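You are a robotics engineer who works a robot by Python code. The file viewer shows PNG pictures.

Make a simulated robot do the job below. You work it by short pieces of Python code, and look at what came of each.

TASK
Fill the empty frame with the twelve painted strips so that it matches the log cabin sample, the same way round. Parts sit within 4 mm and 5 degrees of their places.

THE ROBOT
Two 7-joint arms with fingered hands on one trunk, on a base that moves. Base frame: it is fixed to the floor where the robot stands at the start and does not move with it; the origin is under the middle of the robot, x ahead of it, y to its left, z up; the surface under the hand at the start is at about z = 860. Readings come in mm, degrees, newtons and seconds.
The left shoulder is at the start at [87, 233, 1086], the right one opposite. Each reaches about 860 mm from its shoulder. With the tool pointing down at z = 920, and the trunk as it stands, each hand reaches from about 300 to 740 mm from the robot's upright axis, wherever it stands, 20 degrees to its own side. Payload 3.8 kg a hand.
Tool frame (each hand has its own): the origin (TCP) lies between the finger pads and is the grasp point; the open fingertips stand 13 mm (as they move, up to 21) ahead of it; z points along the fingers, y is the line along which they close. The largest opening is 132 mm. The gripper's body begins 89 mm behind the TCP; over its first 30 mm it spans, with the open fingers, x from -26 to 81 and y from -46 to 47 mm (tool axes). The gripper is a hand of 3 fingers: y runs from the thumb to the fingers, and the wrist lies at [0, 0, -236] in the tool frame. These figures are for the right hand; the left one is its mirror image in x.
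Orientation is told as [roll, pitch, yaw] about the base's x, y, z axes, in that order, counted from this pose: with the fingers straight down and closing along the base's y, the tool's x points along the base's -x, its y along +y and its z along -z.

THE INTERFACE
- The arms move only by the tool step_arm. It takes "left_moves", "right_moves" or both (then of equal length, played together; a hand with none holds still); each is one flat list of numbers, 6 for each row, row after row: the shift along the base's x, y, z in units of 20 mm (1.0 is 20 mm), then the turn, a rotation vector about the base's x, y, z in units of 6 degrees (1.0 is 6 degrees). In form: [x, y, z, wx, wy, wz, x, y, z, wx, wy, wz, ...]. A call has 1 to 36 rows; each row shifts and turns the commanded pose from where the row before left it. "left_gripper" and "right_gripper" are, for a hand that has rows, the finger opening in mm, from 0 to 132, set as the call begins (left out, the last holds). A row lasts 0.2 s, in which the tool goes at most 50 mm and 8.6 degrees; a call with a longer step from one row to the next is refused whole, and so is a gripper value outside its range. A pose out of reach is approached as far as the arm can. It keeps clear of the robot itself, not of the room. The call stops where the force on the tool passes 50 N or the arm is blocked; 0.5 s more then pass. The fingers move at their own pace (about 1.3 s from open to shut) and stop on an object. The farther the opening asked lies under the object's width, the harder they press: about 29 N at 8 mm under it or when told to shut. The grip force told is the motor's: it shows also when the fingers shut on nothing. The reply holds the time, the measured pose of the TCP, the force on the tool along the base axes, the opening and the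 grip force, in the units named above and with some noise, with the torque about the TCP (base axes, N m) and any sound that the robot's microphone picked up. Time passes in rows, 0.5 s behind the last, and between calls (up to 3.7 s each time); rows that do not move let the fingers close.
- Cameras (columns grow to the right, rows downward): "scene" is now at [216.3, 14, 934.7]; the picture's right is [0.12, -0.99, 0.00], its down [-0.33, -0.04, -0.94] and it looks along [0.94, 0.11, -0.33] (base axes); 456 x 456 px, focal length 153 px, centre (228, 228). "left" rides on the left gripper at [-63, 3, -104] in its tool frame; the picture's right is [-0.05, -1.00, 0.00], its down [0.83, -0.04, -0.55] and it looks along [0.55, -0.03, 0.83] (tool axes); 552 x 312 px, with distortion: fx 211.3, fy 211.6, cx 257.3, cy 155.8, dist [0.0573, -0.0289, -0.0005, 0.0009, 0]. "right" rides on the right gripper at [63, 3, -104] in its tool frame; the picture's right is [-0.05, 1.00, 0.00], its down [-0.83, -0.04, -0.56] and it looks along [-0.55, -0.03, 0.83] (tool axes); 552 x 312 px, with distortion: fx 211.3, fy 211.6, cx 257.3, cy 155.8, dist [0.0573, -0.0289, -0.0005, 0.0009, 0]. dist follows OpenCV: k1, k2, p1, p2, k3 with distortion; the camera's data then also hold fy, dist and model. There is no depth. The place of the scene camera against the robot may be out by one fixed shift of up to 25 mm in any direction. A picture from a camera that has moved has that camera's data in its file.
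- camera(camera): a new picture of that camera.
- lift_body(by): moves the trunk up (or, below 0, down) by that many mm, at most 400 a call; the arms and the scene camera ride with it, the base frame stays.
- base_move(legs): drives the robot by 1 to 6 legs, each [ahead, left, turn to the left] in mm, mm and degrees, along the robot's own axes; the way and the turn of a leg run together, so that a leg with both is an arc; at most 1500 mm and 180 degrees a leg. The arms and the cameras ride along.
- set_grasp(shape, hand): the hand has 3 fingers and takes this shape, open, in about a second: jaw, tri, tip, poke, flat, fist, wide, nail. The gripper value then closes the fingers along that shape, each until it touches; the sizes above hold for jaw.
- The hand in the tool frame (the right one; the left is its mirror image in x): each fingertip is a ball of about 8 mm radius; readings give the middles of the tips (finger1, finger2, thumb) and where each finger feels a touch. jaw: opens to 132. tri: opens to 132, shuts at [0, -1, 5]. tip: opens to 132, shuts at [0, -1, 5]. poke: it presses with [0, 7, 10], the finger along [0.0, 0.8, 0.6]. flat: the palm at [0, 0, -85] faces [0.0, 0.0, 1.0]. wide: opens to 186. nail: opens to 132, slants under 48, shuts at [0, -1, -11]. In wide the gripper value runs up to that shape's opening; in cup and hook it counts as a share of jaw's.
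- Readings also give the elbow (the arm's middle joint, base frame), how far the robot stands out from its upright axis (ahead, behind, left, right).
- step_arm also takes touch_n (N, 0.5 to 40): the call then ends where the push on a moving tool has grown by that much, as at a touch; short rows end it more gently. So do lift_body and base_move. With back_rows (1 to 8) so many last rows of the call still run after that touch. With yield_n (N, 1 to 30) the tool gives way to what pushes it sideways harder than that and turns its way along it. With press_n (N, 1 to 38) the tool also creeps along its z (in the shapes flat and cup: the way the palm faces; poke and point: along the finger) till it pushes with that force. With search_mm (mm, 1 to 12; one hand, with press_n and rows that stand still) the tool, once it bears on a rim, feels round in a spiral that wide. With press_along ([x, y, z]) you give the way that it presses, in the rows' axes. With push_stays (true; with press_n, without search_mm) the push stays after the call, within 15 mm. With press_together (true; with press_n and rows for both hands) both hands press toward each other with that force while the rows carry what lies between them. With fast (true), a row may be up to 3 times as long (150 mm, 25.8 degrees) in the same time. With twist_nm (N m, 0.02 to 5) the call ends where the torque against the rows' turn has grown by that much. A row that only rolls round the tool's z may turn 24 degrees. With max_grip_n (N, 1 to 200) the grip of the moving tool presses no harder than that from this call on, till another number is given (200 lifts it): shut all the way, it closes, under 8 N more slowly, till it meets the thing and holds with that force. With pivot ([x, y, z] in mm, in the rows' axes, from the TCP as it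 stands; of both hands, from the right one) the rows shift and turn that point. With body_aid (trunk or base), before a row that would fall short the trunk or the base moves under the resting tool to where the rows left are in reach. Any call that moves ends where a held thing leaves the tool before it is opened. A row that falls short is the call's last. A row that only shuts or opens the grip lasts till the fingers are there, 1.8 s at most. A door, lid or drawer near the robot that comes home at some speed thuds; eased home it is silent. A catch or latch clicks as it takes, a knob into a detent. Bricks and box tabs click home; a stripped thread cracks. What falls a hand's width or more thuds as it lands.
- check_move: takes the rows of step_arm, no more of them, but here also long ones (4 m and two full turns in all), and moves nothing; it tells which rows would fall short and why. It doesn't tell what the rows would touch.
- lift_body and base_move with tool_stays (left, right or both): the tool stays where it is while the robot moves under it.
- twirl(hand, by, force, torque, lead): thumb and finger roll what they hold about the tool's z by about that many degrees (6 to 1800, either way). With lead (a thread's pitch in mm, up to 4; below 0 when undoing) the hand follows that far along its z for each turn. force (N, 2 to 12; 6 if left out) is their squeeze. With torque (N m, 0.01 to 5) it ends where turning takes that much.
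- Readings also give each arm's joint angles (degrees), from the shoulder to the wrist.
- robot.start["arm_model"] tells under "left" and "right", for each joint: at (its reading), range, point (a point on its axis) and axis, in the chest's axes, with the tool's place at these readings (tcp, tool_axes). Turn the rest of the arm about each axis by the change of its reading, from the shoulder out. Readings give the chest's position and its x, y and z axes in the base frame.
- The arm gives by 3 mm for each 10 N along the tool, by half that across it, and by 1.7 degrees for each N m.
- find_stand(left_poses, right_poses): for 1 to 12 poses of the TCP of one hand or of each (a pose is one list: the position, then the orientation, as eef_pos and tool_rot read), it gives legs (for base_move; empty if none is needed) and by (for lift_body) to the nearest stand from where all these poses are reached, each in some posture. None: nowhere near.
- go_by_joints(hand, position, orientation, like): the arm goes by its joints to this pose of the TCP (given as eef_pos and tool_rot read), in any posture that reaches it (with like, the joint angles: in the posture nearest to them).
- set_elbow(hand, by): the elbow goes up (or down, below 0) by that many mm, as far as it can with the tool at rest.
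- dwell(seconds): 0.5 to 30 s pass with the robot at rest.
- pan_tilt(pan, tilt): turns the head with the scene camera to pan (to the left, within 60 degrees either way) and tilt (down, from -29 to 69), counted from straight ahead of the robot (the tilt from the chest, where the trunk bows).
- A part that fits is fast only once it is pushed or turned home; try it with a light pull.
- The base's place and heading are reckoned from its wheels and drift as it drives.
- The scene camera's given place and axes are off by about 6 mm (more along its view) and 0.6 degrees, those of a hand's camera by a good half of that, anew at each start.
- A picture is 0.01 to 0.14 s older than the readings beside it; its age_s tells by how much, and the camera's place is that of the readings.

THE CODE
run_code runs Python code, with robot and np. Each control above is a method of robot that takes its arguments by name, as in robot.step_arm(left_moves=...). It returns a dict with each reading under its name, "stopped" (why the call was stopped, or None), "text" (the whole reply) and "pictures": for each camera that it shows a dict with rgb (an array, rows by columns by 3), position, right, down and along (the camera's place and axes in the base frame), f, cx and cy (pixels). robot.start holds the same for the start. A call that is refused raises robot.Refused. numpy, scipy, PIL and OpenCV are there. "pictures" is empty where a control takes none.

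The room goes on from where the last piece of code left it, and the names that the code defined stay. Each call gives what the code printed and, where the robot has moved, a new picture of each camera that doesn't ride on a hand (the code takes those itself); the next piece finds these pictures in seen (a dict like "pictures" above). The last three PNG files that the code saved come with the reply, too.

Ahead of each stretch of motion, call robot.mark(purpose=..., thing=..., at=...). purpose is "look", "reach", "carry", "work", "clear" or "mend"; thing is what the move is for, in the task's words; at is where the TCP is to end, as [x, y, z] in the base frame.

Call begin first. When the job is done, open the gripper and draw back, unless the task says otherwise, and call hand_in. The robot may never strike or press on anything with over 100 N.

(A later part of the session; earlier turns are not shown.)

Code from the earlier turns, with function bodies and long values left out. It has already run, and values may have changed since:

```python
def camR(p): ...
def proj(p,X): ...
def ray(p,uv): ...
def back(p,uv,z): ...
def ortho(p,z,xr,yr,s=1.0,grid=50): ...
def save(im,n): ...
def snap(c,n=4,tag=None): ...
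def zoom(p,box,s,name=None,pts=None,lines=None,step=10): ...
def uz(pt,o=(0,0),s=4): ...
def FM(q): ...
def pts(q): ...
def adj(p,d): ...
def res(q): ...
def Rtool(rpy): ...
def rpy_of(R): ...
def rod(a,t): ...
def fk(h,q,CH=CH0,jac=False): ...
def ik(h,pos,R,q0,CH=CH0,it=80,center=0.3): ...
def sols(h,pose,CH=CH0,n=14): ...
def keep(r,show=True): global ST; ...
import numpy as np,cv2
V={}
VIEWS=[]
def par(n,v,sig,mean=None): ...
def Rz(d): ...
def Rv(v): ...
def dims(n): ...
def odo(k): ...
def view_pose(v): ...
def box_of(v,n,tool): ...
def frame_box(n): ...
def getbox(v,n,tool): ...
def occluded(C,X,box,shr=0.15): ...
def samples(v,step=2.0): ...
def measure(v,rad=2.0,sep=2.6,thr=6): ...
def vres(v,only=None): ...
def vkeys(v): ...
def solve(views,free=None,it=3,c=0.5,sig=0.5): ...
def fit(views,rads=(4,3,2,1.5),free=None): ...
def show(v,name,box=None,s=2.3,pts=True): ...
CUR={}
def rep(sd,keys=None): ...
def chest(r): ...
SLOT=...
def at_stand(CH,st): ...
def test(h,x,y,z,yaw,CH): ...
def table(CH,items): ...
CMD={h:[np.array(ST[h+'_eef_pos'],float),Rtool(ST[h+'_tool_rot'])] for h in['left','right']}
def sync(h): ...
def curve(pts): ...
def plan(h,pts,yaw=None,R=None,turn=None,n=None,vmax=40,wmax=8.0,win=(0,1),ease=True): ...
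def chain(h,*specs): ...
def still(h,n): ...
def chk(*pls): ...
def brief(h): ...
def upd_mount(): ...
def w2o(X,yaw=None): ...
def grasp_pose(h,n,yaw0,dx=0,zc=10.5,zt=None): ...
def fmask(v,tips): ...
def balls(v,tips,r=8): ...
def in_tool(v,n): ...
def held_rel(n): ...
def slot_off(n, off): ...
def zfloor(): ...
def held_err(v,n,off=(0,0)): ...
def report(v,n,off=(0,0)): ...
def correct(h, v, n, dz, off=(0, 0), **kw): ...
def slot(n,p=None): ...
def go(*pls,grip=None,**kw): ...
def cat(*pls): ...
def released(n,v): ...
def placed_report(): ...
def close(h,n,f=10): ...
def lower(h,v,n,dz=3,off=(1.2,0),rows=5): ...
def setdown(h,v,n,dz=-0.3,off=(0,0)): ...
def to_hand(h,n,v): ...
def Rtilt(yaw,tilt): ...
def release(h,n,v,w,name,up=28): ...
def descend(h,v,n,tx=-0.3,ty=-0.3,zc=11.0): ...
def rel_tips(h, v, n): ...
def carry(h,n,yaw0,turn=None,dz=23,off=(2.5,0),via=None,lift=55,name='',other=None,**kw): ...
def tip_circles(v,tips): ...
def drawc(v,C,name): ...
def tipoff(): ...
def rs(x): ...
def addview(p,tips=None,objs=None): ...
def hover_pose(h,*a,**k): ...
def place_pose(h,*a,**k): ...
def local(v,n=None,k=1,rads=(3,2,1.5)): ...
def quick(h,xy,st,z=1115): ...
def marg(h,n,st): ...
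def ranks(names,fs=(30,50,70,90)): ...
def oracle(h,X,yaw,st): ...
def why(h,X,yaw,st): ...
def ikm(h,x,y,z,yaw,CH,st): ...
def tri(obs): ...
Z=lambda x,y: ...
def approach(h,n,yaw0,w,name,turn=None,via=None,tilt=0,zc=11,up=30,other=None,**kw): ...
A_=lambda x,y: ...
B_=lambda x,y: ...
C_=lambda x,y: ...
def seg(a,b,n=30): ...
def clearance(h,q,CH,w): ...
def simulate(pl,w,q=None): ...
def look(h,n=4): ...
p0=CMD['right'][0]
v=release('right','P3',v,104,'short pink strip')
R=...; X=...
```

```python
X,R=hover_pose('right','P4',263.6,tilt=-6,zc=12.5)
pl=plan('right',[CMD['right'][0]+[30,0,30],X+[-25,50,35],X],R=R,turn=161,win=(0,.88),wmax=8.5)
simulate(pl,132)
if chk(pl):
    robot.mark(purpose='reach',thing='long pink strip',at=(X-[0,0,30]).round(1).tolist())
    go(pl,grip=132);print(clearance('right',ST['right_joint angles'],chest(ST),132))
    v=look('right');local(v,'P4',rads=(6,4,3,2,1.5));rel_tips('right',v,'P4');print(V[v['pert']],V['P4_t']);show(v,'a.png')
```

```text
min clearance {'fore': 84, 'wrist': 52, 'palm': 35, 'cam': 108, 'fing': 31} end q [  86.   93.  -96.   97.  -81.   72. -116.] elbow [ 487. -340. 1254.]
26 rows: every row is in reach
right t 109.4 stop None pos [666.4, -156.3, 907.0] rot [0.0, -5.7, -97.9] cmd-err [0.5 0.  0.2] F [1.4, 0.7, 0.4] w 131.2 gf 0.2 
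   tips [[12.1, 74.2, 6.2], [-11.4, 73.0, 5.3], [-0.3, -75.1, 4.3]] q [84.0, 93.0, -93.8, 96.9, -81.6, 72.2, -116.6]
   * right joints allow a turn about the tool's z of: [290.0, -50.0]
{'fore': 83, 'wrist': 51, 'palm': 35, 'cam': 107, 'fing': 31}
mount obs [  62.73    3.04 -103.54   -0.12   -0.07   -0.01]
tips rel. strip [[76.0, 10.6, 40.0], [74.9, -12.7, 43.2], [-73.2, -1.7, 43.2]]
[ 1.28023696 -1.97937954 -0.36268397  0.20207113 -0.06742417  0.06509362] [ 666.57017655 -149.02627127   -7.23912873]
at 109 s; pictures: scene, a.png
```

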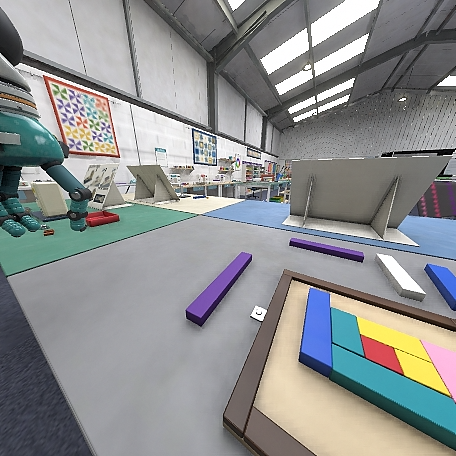

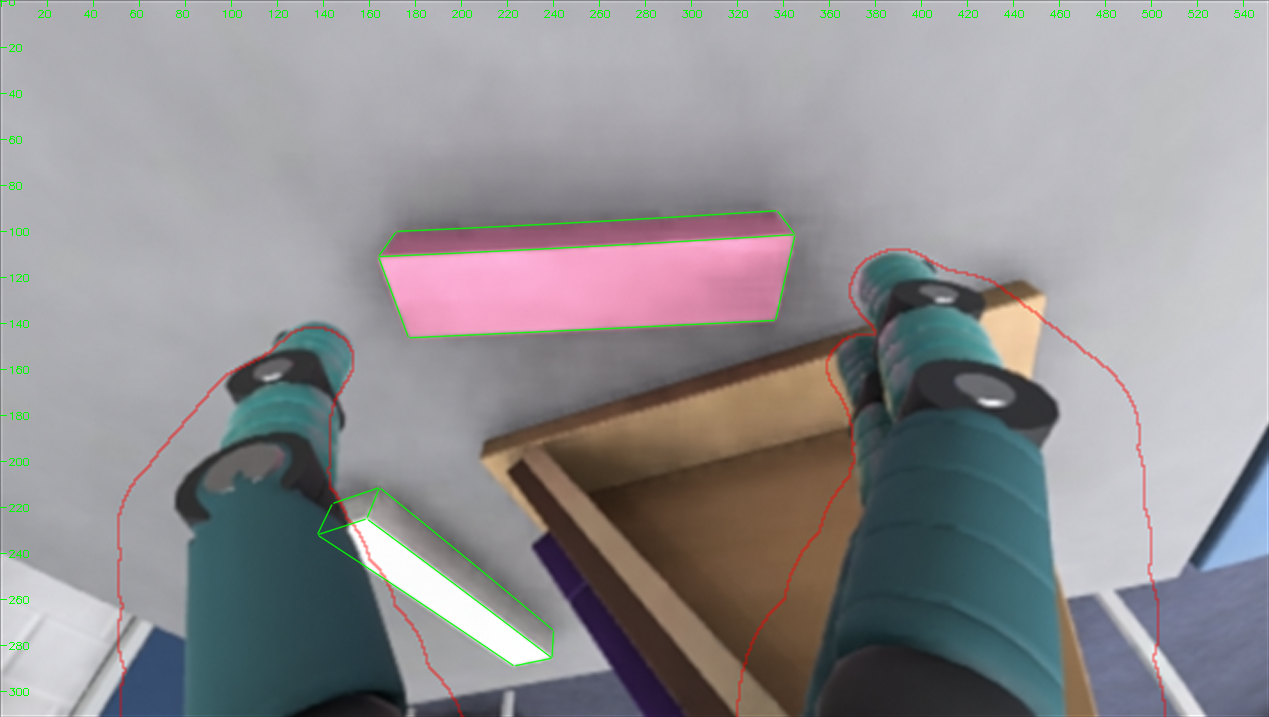

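```python
v,T=descend('right',v,'P4',tx=0.0,ty=-.5,zc=12.7)
show(v,'b.png',(100,60,420,260),4)
if ST['stopped'] is None and abs(T[:2,1].mean())<1.6 and 12<T[2,2]<14.6:
    v=close('right','P4');rel_tips('right',v,'P4');show(v,'b.png',(100,60,420,260),4)
```

```text
descend [ -1.2   1.6 -30. ] -0.1
right t 111.1 stop None pos [665.0, -155.4, 877.0] rot [0.0, -5.8, -97.9] cmd-err [ 0.2 -0.6  0.2] F [0.3, 0.2, -1.0] w 131.2 gf 0.0 
   tips [[12.1, 74.2, 6.2], [-11.4, 73.0, 5.3], [-0.3, -75.1, 4.3]] q [80.9, 90.9, -94.5, 96.1, -83.0, 68.4, -115.6]
   * right joints allow a turn about the tool's z of: [290.0, -50.0]
mount obs [  63.79    3.78 -103.48    0.1     0.06    0.11]
tips rel. strip [[74.4, 12.4, 10.6], [73.3, -10.9, 13.8], [-74.9, -0.1, 13.3]]
right t 112.6 stop None pos [664.9, -155.4, 877.3] rot [-0.1, -5.7, -97.9] cmd-err [ 0.1 -0.6  0.5] F [-1.3, 0.5, 0.6] w 117.3 gf 9.9 
   tips [[12.0, 65.7, 6.2], [-11.8, 64.7, 6.1], [0.8, -66.5, 4.7]] q [80.9, 90.9, -94.5, 96.1, -82.9, 68.5, -115.7]
   * right_touch: [[11.9, 59.5, 4.1], [-12.0, 58.5, 5.7], [0.4, -59.8, 2.4]]
   * right joints allow a turn about the tool's z of: [290.0, -50.0]
mount obs [  63.88    3.71 -103.46    0.02    0.1     0.14]
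gripped [0.29 0.61 9.5 ] 0.18
tips rel. strip [[65.0, 12.2, 10.8], [64.1, -11.5, 13.1], [-67.1, 0.8, 13.1]]
at 113 s; pictures: scene, b.png
```

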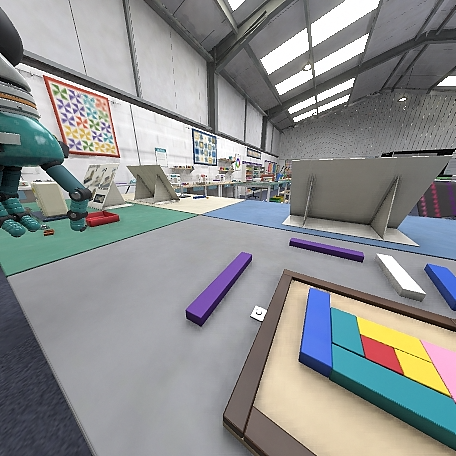

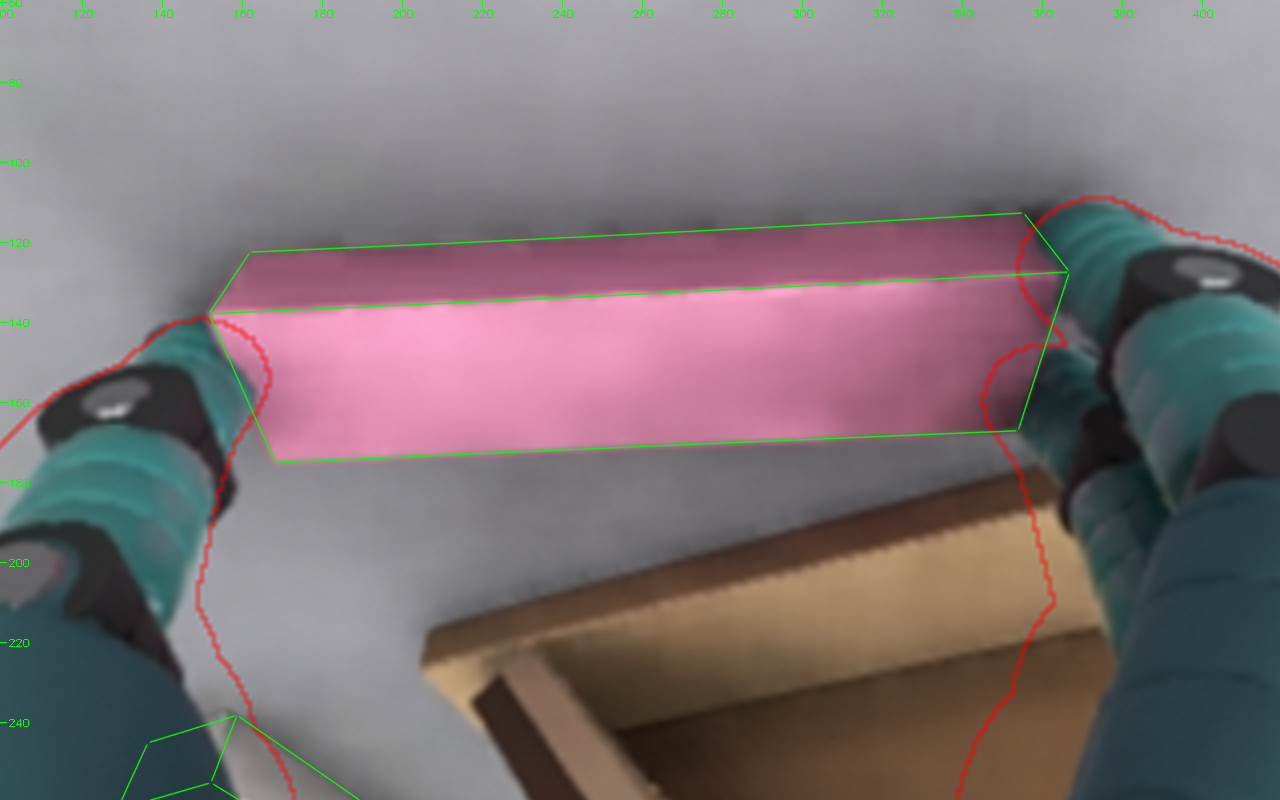

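```python
X,R=place_pose('right','P4',193,24,(3.5,-3));p0=CMD['right'][0]
simulate(plan('right',[p0+[0,8,45],[615,-70,935],X+[0,0,25],X],R=R,turn=-70,win=(.25,.95)),118)
pl=plan('right',[p0+[0,8,45],[615,-70,935],X+[0,0,25],X],R=R,turn=-70,win=(.25,.95),vmax=35)
if chk(pl):
    robot.mark(purpose='carry',thing='long pink strip',at=(X-[0,0,11]).round(1).tolist())
    go(pl);v=look('right');local(v,'P4');report(v,'P4');rel_tips('right',v,'P4');show(v,'a.png')
```

```text
min clearance {'fore': 75, 'wrist': 46, 'palm': 37, 'cam': 108, 'fing': 24} end q [ 94.  66. -92. 112. -81.  71.  -4.] elbow [ 537. -196. 1240.]
15 rows: every row is in reach
right t 115.9 stop None pos [493.5, 82.0, 911.0] rot [-0.2, -6.1, -167.8] cmd-err [1.8 0.4 1. ] F [-0.2, 0.1, 0.0] w 117.3 gf 9.5 
   tips [[12.1, 65.1, 5.9], [-11.8, 64.7, 6.1], [0.8, -66.5, 4.7]] q [95.9, 66.5, -93.7, 112.4, -79.7, 70.2, -4.3]
   * right_touch: [[12.5, 59.0, 4.2], [-11.9, 58.9, 6.2], [-1.1, -59.8, 3.1]]
   * right joints allow a turn about the tool's z of: [180.0, -170.0]
mount obs [  62.38    3.95 -102.72    0.1     0.02   -0.03]
P4 err (a,b,z) [ 4.07 -4.55 25.2 ] yaw -0.05 tilt [-0.36 -0.72] in hand [ 0.31  0.45  9.49  0.05 -0.17  0.16]
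tips rel. strip [[64.6, 12.5, 11.1], [64.3, -11.3, 13.2], [-67.0, 0.5, 13.0]]
at 116 s; pictures: scene, a.png
```

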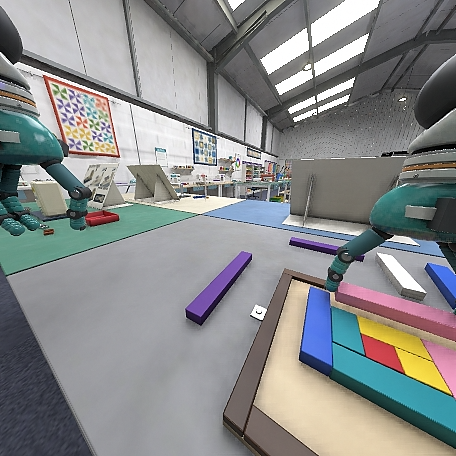

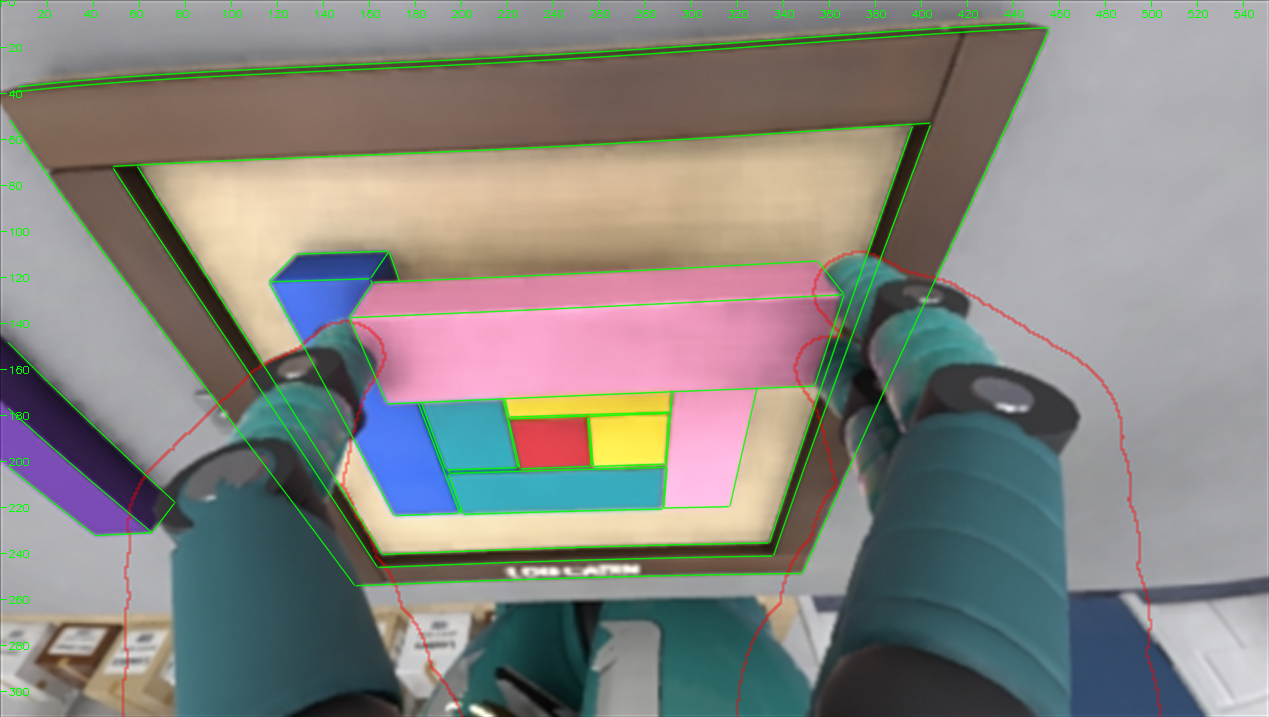

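```python
v=lower('right',v,'P4',13.8,(2.5,-2.5),rows=3)
if ST['stopped'] is None:
    v=setdown('right',v,'P4',dz=13.2,off=(-0.2,-0.1));placed_report()
show(v,'b.png',(100,60,420,280),4)
ps=snap('scene');zoom(ps,(290,240,456,400),6,'a.png');
```

```text
right t 117.4 stop stopped in row 3 (right hand): the force on the tool changed by as much as was asked; the commanded pose now lies on the row's line, as far along as the tool got pos [491.5, 83.5, 900.5] rot [-0.3, -6.1, -167.6] cmd-err [1.8 0.3 1.9] F [0.1, -0.6, -0.2] w 117.2 gf 9.5 
   tips [[12.1, 65.1, 5.9], [-11.8, 64.7, 6.1], [0.8, -66.5, 4.7]] q [94.7, 65.6, -94.1, 112.3, -81.1, 69.1, -3.7]
   * right_touch: [[12.7, 58.4, 5.3], [-12.1, 58.9, 5.9], [0.4, -61.6, 3.7]]
   * right joints allow a turn about the tool's z of: [180.0, -170.0]
   * stopped in row 3 (right hand): the force on the tool changed by as much as was asked; the commanded pose now lies on the row's line, as far along as the tool got
mount obs [  60.75    5.21 -102.87    0.09   -0.02    0.05]
P4 err (a,b,z) [ 1.81 -2.19 13.94] yaw 0.19 tilt [-0.48 -0.74] in hand [ 0.29  0.25  9.52  0.03 -0.2   0.02]
at 117 s; pictures: scene, b.png, a.png
```

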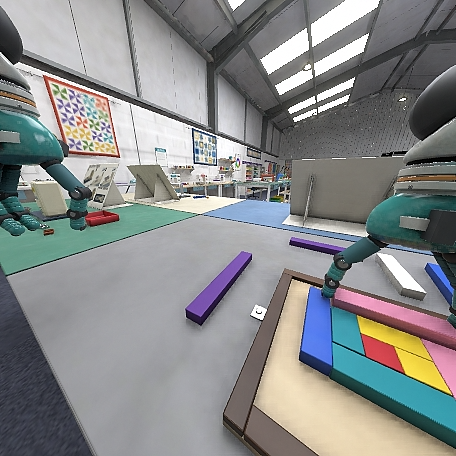

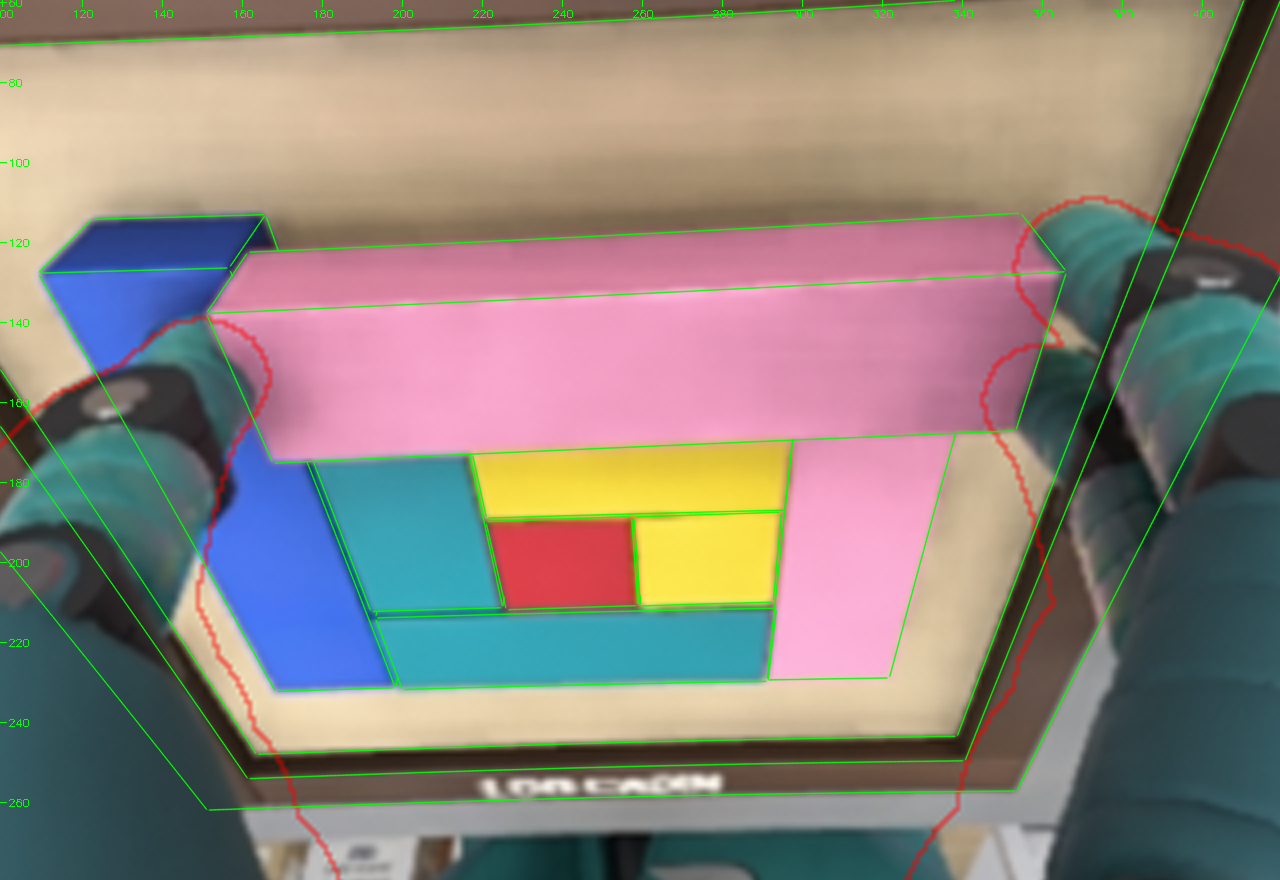

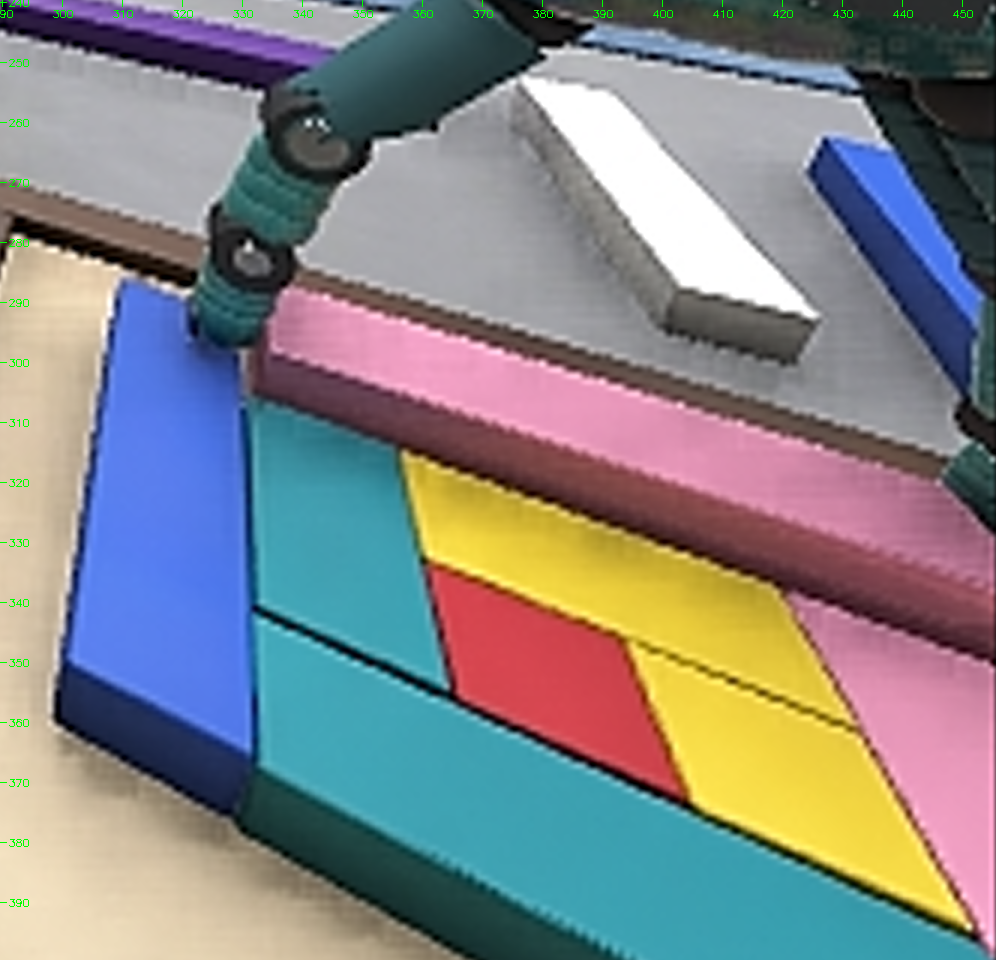

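```python
CMD['right'][0]=CMD['right'][0].copy();print(CMD['right'][0],ST['right_eef_pos'])
X,R=correct('right',v,'P4',15.0,(0.0,-0.5));p0=CMD['right'][0]
go(plan('right',[[p0[0],p0[1],X[2]],X],R=R,n=3,ease=False),touch_n=3)
v=look('right');local(v,'P4');report(v,'P4');placed_report();show(v,'b.png',(100,60,420,280),4);
```

```text
[489.70790568  83.23895863 900.56475397] [491.5, 83.5, 900.5]
right t 118.3 stop None pos [488.2, 84.9, 903.1] rot [-0.3, -6.1, -168.2] cmd-err [0.6 0.4 1.5] F [0.1, -0.3, -0.5] w 117.2 gf 9.8 
   tips [[12.1, 65.1, 5.9], [-11.8, 64.7, 6.1], [0.8, -66.5, 4.7]] q [95.0, 65.4, -94.0, 112.4, -81.0, 69.3, -2.9]
   * right_touch: [[11.9, 58.9, 4.8], [-11.8, 59.8, 7.2], [-0.8, -60.3, 3.9]]
   * right joints allow a turn about the tool's z of: [190.0, -170.0]
mount obs [  63.3     4.27 -102.93    0.     -0.01    0.02]
P4 err (a,b,z) [ 0.22 -0.42 15.6 ] yaw -0.55 tilt [-0.4  -0.71] in hand [ 0.26  0.26  9.54  0.05 -0.21  0.11]
Y1 [-0.1   0.39] 0.11 | Y2 [-0.01 -0.32] -0.54 | T2 [ 0.99 -0.35] -0.64 | T3 [-1.28 -0.28] -0.64 | P3 [-1.23  0.77] -0.36 | B4 [0.21 0.12] -0.53 |
at 118 s; pictures: scene, b.png
```

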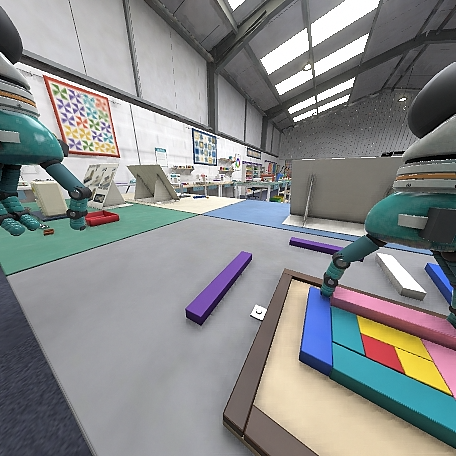

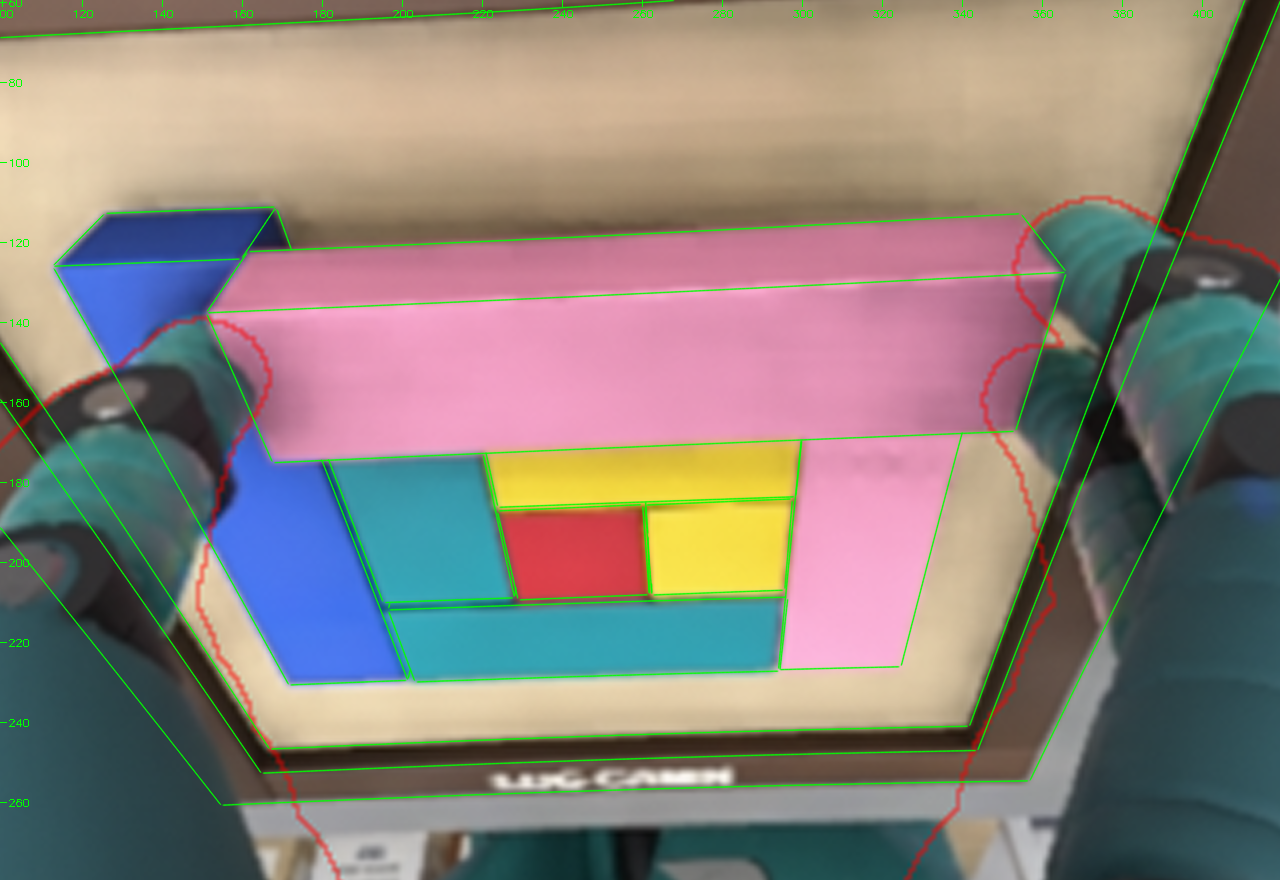

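```python
def released(n,v):
    q,tool=view_pose(v);R,t,_=box_of(v,n,tool)
    par(n+'_f',[t[0],t[1],np.degrees(np.arctan2(R[1,0],R[0,0]))],[3,3,4]);CUR[n]=('floor',n+'_f')
v=release('right','P4',v,131,'long pink strip',up=20);show(v,'a.png',(100,40,420,260),4);zoom(v['p'],(100,40,420,260),4,'b.png');
```

```text
right t 120.5 stop None pos [488.0, 83.3, 922.5] rot [-0.3, -6.0, -168.2] cmd-err [ 0.4 -1.2  0.9] F [0.6, 0.8, -0.4] w 132.0 gf 0.0 
   tips [[13.0, 74.3, 6.5], [-11.3, 72.6, 5.6], [0.1, -74.3, 5.4]] q [96.6, 66.7, -92.7, 113.2, -79.0, 71.3, -3.0]
   * right joints allow a turn about the tool's z of: [180.0, -170.0]
mount obs [  63.55    2.96 -102.82   -0.18   -0.01    0.06]
Y1 [-0.1   0.39] 0.11 | Y2 [-0.47 -0.32] -0.52 | T2 [ 0.99 -0.35] -0.64 | T3 [-1.22 -0.28] -0.6 | P3 [-1.23  0.67] -0.36 | P4 [ 3.54 -0.41] 1.09 | B4 [0.26 0.2 ] -0.37 |
at 120 s; pictures: scene, a.png, b.png
```

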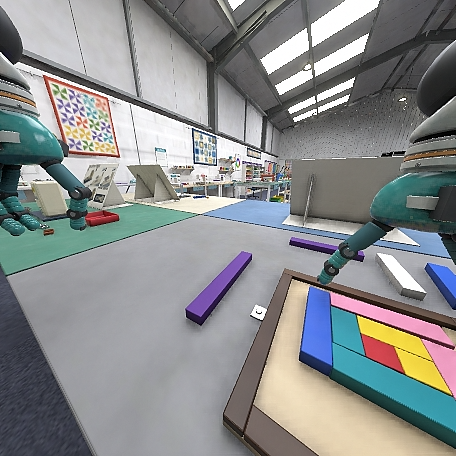

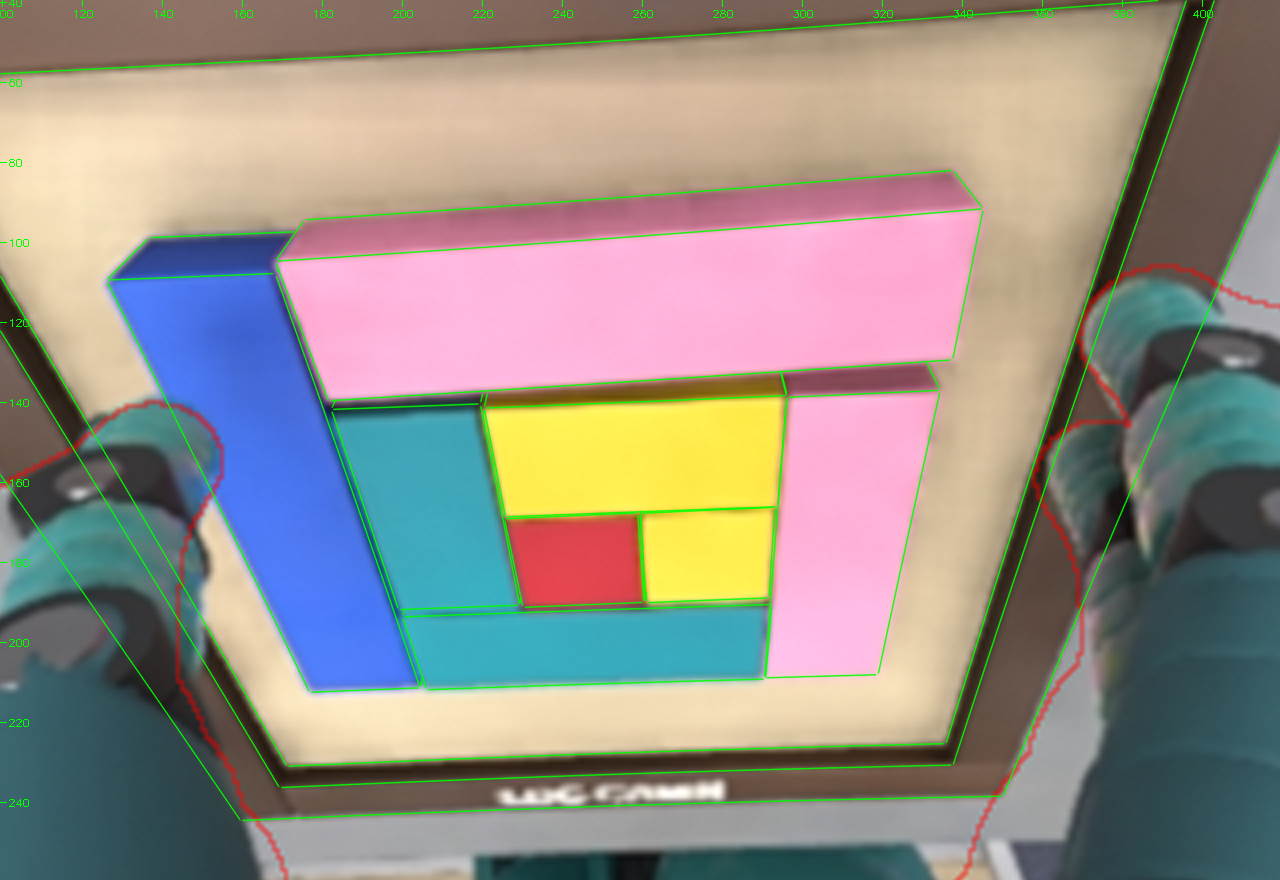

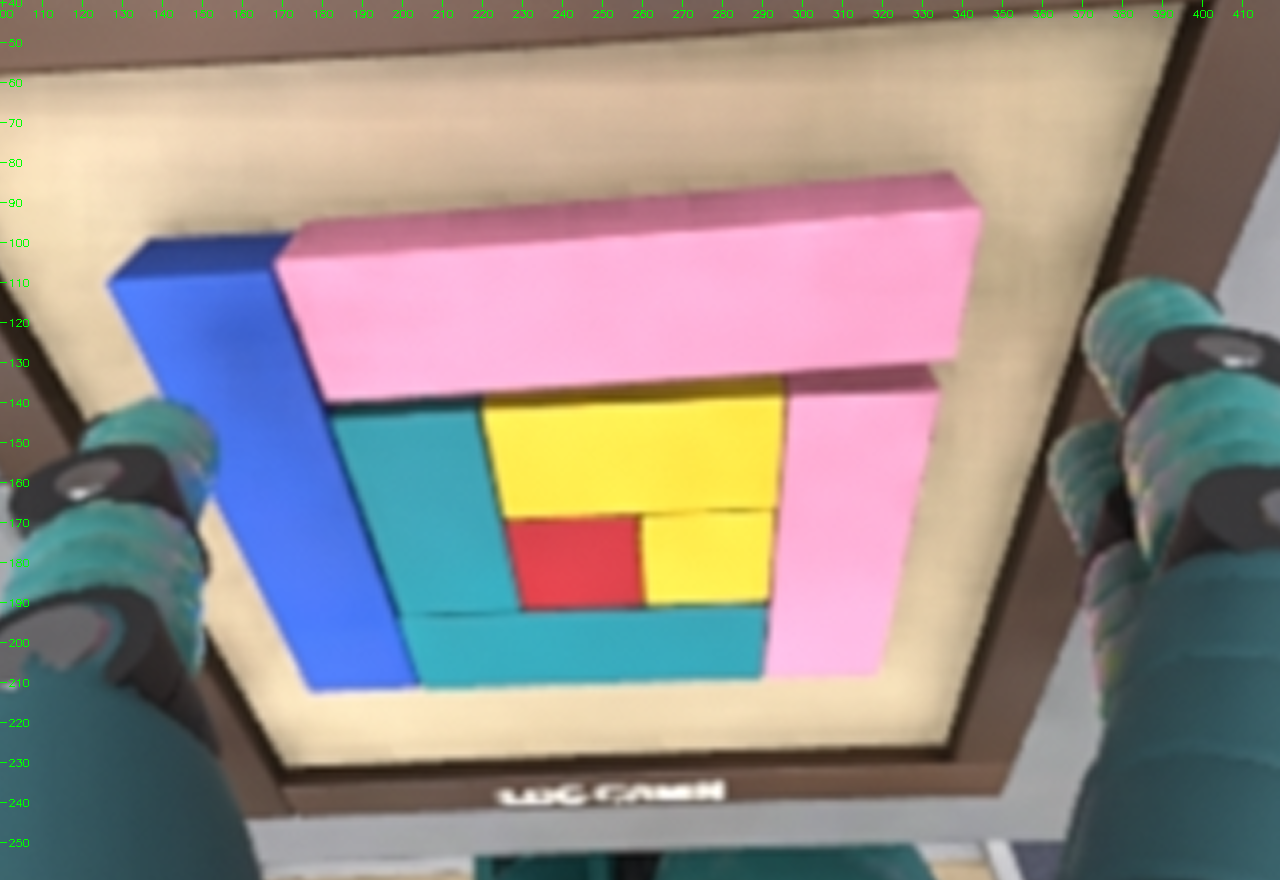

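```python
# the short teal strip was pushed toward the long one
V['T2_f'][:2]+=(Rz(12.7)@[-2,0,0])[:2]
for m in SLOT:
    if CUR[m][0]=='floor':
        k=m+'_g';par(k,V[CUR[m][1]],[1,1,1]);CUR[m]=('floor',k);v['objs'][m]=CUR[m]
fit([v],(2,1.5),free=lambda k:k.endswith('_g') or k==v['pert']);placed_report()
v=approach('right','B5',184.4,54,'long blue strip',zc=14.5,up=27,vmax=38)
if v: show(v,'a.png');print(V['B5_t'])
```

```text
Y1 [-0.1   0.39] 0.11 | Y2 [-0.79 -0.32] -0.4 | T2 [-0.89 -0.35] 0.0 | T3 [-1.24 -0.28] -0.47 | P3 [-1.34  0.62] -0.33 | P4 [ 3.48 -0.4 ] 1.13 | B4 [0.18 0.27] -0.23 | 
10 rows: every row is in reach
right t 122.9 stop None pos [699.8, -18.8, 906.2] rot [-0.3, 0.1, -176.3] cmd-err [-0.4  1.2  0.4] F [-0.2, -0.1, 0.2] w 52.9 gf 0.1 
   tips [[11.6, 35.4, 5.2], [-11.8, 34.2, 5.1], [0.3, -35.7, 4.5]] q [88.3, 75.0, -92.5, 82.4, -77.8, 71.0, -34.5]
   * right joints allow a turn about the tool's z of: [210.0, -130.0]
mount obs [  62.      4.26 -102.82   -0.06    0.05   -0.06]
tips rel. strip [[11.2, -36.2, 40.8], [-12.2, -35.1, 40.9], [-0.3, 34.9, 41.9]]
[698.47135977 -10.40024455   4.4107396 ]
at 123 s; pictures: scene, a.png
```

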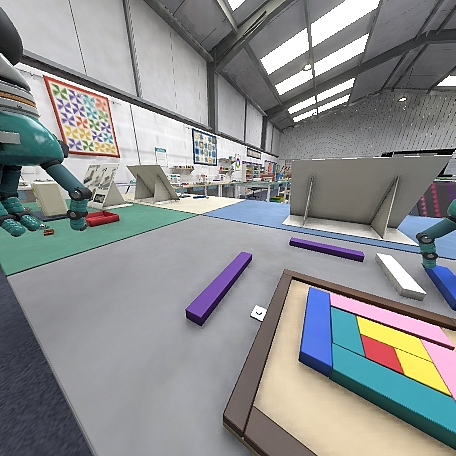

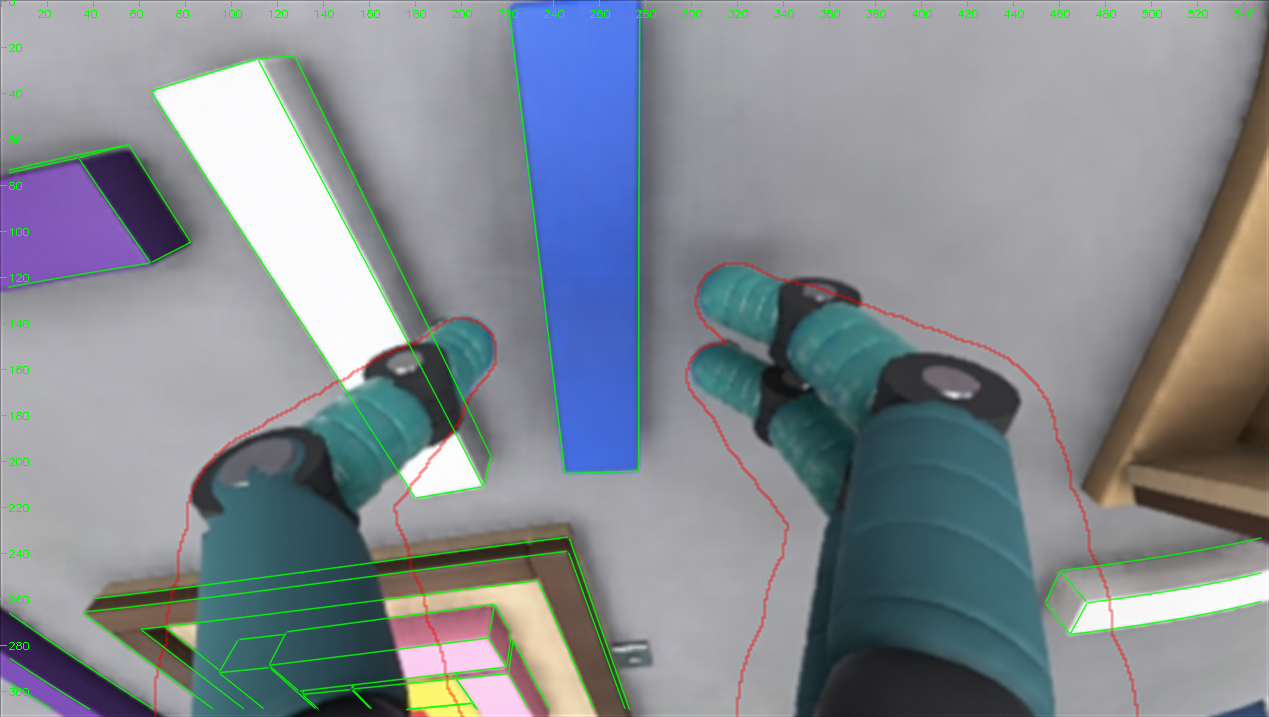

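```python
v,T=descend('right',v,'B5',tx=0.0,ty=-.3,zc=14.5)
show(v,'b.png',(140,0,400,260),4)
if ST['stopped'] is None and 13.3<T[:2,2].mean()<15.2 and T[2,2]<15.8:
    v=close('right','B5');rel_tips('right',v,'B5');show(v,'b.png',(140,0,400,260),4)
```

```text
descend [  0.4   0.6 -27. ] -0.2
right t 124.7 stop None pos [700.9, -19.3, 878.2] rot [-0.3, 0.1, -176.7] cmd-err [ 0.2  0.1 -0.6] F [0.0, 0.6, -0.5] w 53.5 gf 0.0 
   tips [[11.6, 35.4, 5.2], [-11.8, 34.2, 5.1], [0.3, -35.7, 4.5]] q [85.6, 73.3, -92.9, 81.0, -78.7, 68.1, -34.2]
   * right joints allow a turn about the tool's z of: [210.0, -130.0]
mount obs [  62.8     4.37 -103.91    0.     -0.02    0.04]
tips rel. strip [[12.4, -36.3, 13.2], [-11.0, -35.0, 13.3], [1.4, 34.9, 14.3]]
at 125 s; pictures: scene, b.png
```

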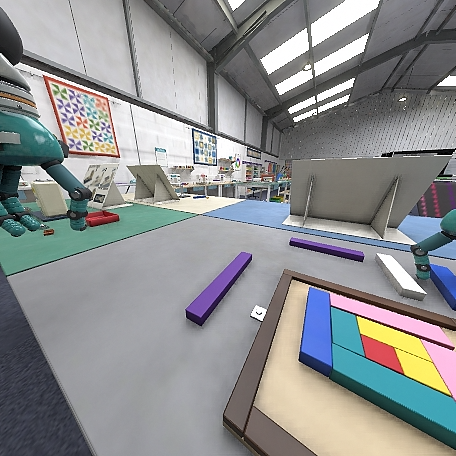

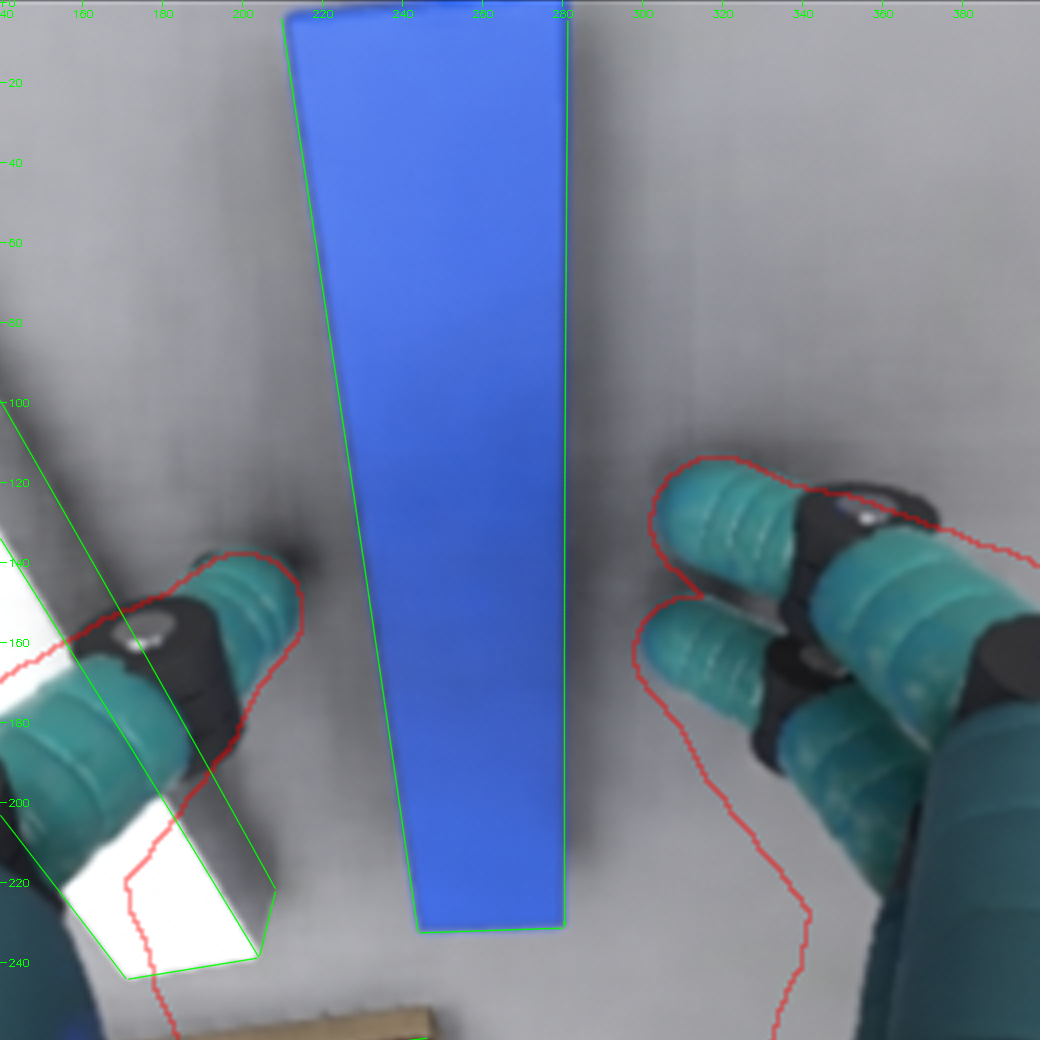

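```python
def close(h,n,f=10,dz=0):
    go(plan(h,[CMD[h][0]+[0,0,dz]],n=1) if dz else still(h,1),grip=0,max_grip_n=f)
    key=n+'_t%d'%len(VIEWS);par(key,V[CUR[n][1]],[5,5,5]);CUR[n]=('table',key)
    v=look(h);local(v,n);t,R=in_tool(v,n);print('gripped',t.round(2),round((np.degrees(np.arctan2(R[1,0],R[0,0]))+45)%90-45,2));to_hand(h,n,v);return v
v=close('right','B5',dz=1.0);rel_tips('right',v,'B5');show(v,'b.png',(140,0,400,260),4);
```

```text
right t 125.3 stop None pos [700.3, -19.6, 879.5] rot [-0.3, 0.1, -176.7] cmd-err [-0.4 -0.2 -0.3] F [-0.6, -0.9, 0.7] w 41.2 gf 0.1 
   tips [[12.3, 29.3, 5.0], [-12.3, 28.0, 6.1], [-0.1, -29.1, 3.6]] q [85.7, 73.4, -92.9, 81.1, -78.7, 68.3, -34.2]
   * right joints allow a turn about the tool's z of: [210.0, -130.0]
mount obs [  63.58    4.79 -102.94   -0.03   -0.03    0.04]
gripped [-0.81 -0.8  11.06] -0.27
tips rel. strip [[13.0, -30.2, 14.4], [-11.6, -28.8, 13.3], [0.8, 28.3, 16.1]]
at 126 s; pictures: scene, b.png
```

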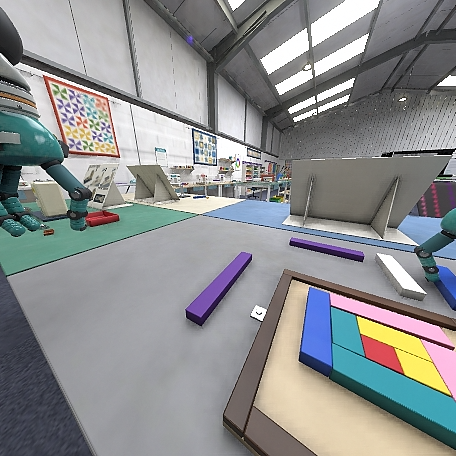

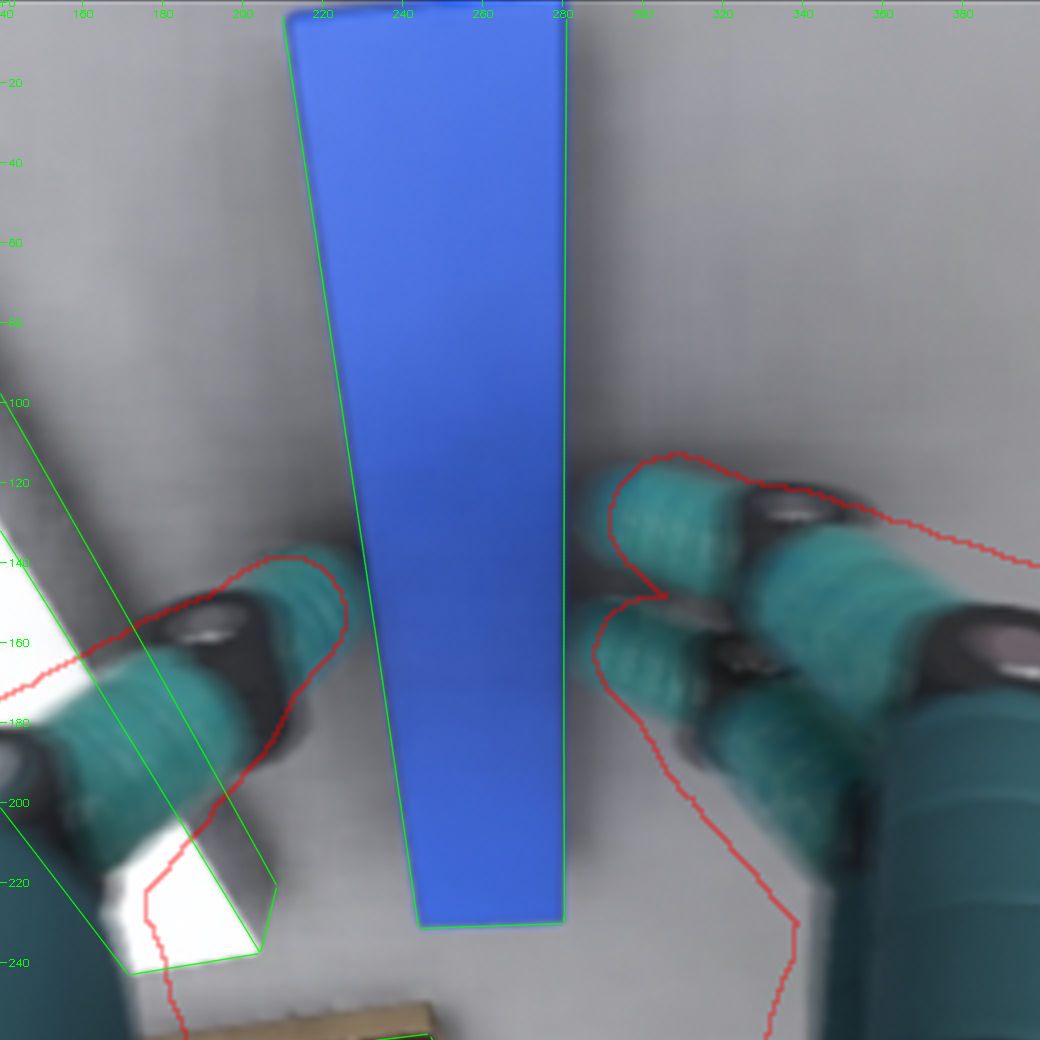

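```python
CUR['B5']=VIEWS[-1]['objs']['B5']
v=close('right','B5');rel_tips('right',v,'B5');show(v,'b.png',(140,0,400,260),4);
```

```text
right t 126.4 stop None pos [700.4, -19.6, 879.6] rot [-0.4, 0.0, -176.7] cmd-err [-0.3 -0.2 -0.2] F [0.4, -0.2, 0.6] w 24.0 gf 10.1 
   tips [[11.9, 19.7, 5.0], [-11.6, 20.0, 5.9], [-0.5, -21.6, 4.0]] q [85.7, 73.4, -92.9, 81.1, -78.7, 68.3, -34.2]
   * right_touch: [[12.0, 13.9, 5.3], [-12.1, 14.4, 6.2], [0.0, -16.2, 4.0]]
   * right joints allow a turn about the tool's z of: [210.0, -130.0]
mount obs [  63.4     4.54 -102.93    0.07    0.06    0.09]
gripped [-1.12 -0.73 11.09] -0.08
tips rel. strip [[13.0, -20.5, 14.5], [-10.5, -20.7, 13.6], [0.6, 20.8, 15.7]]
at 126 s; pictures: scene, b.png
```

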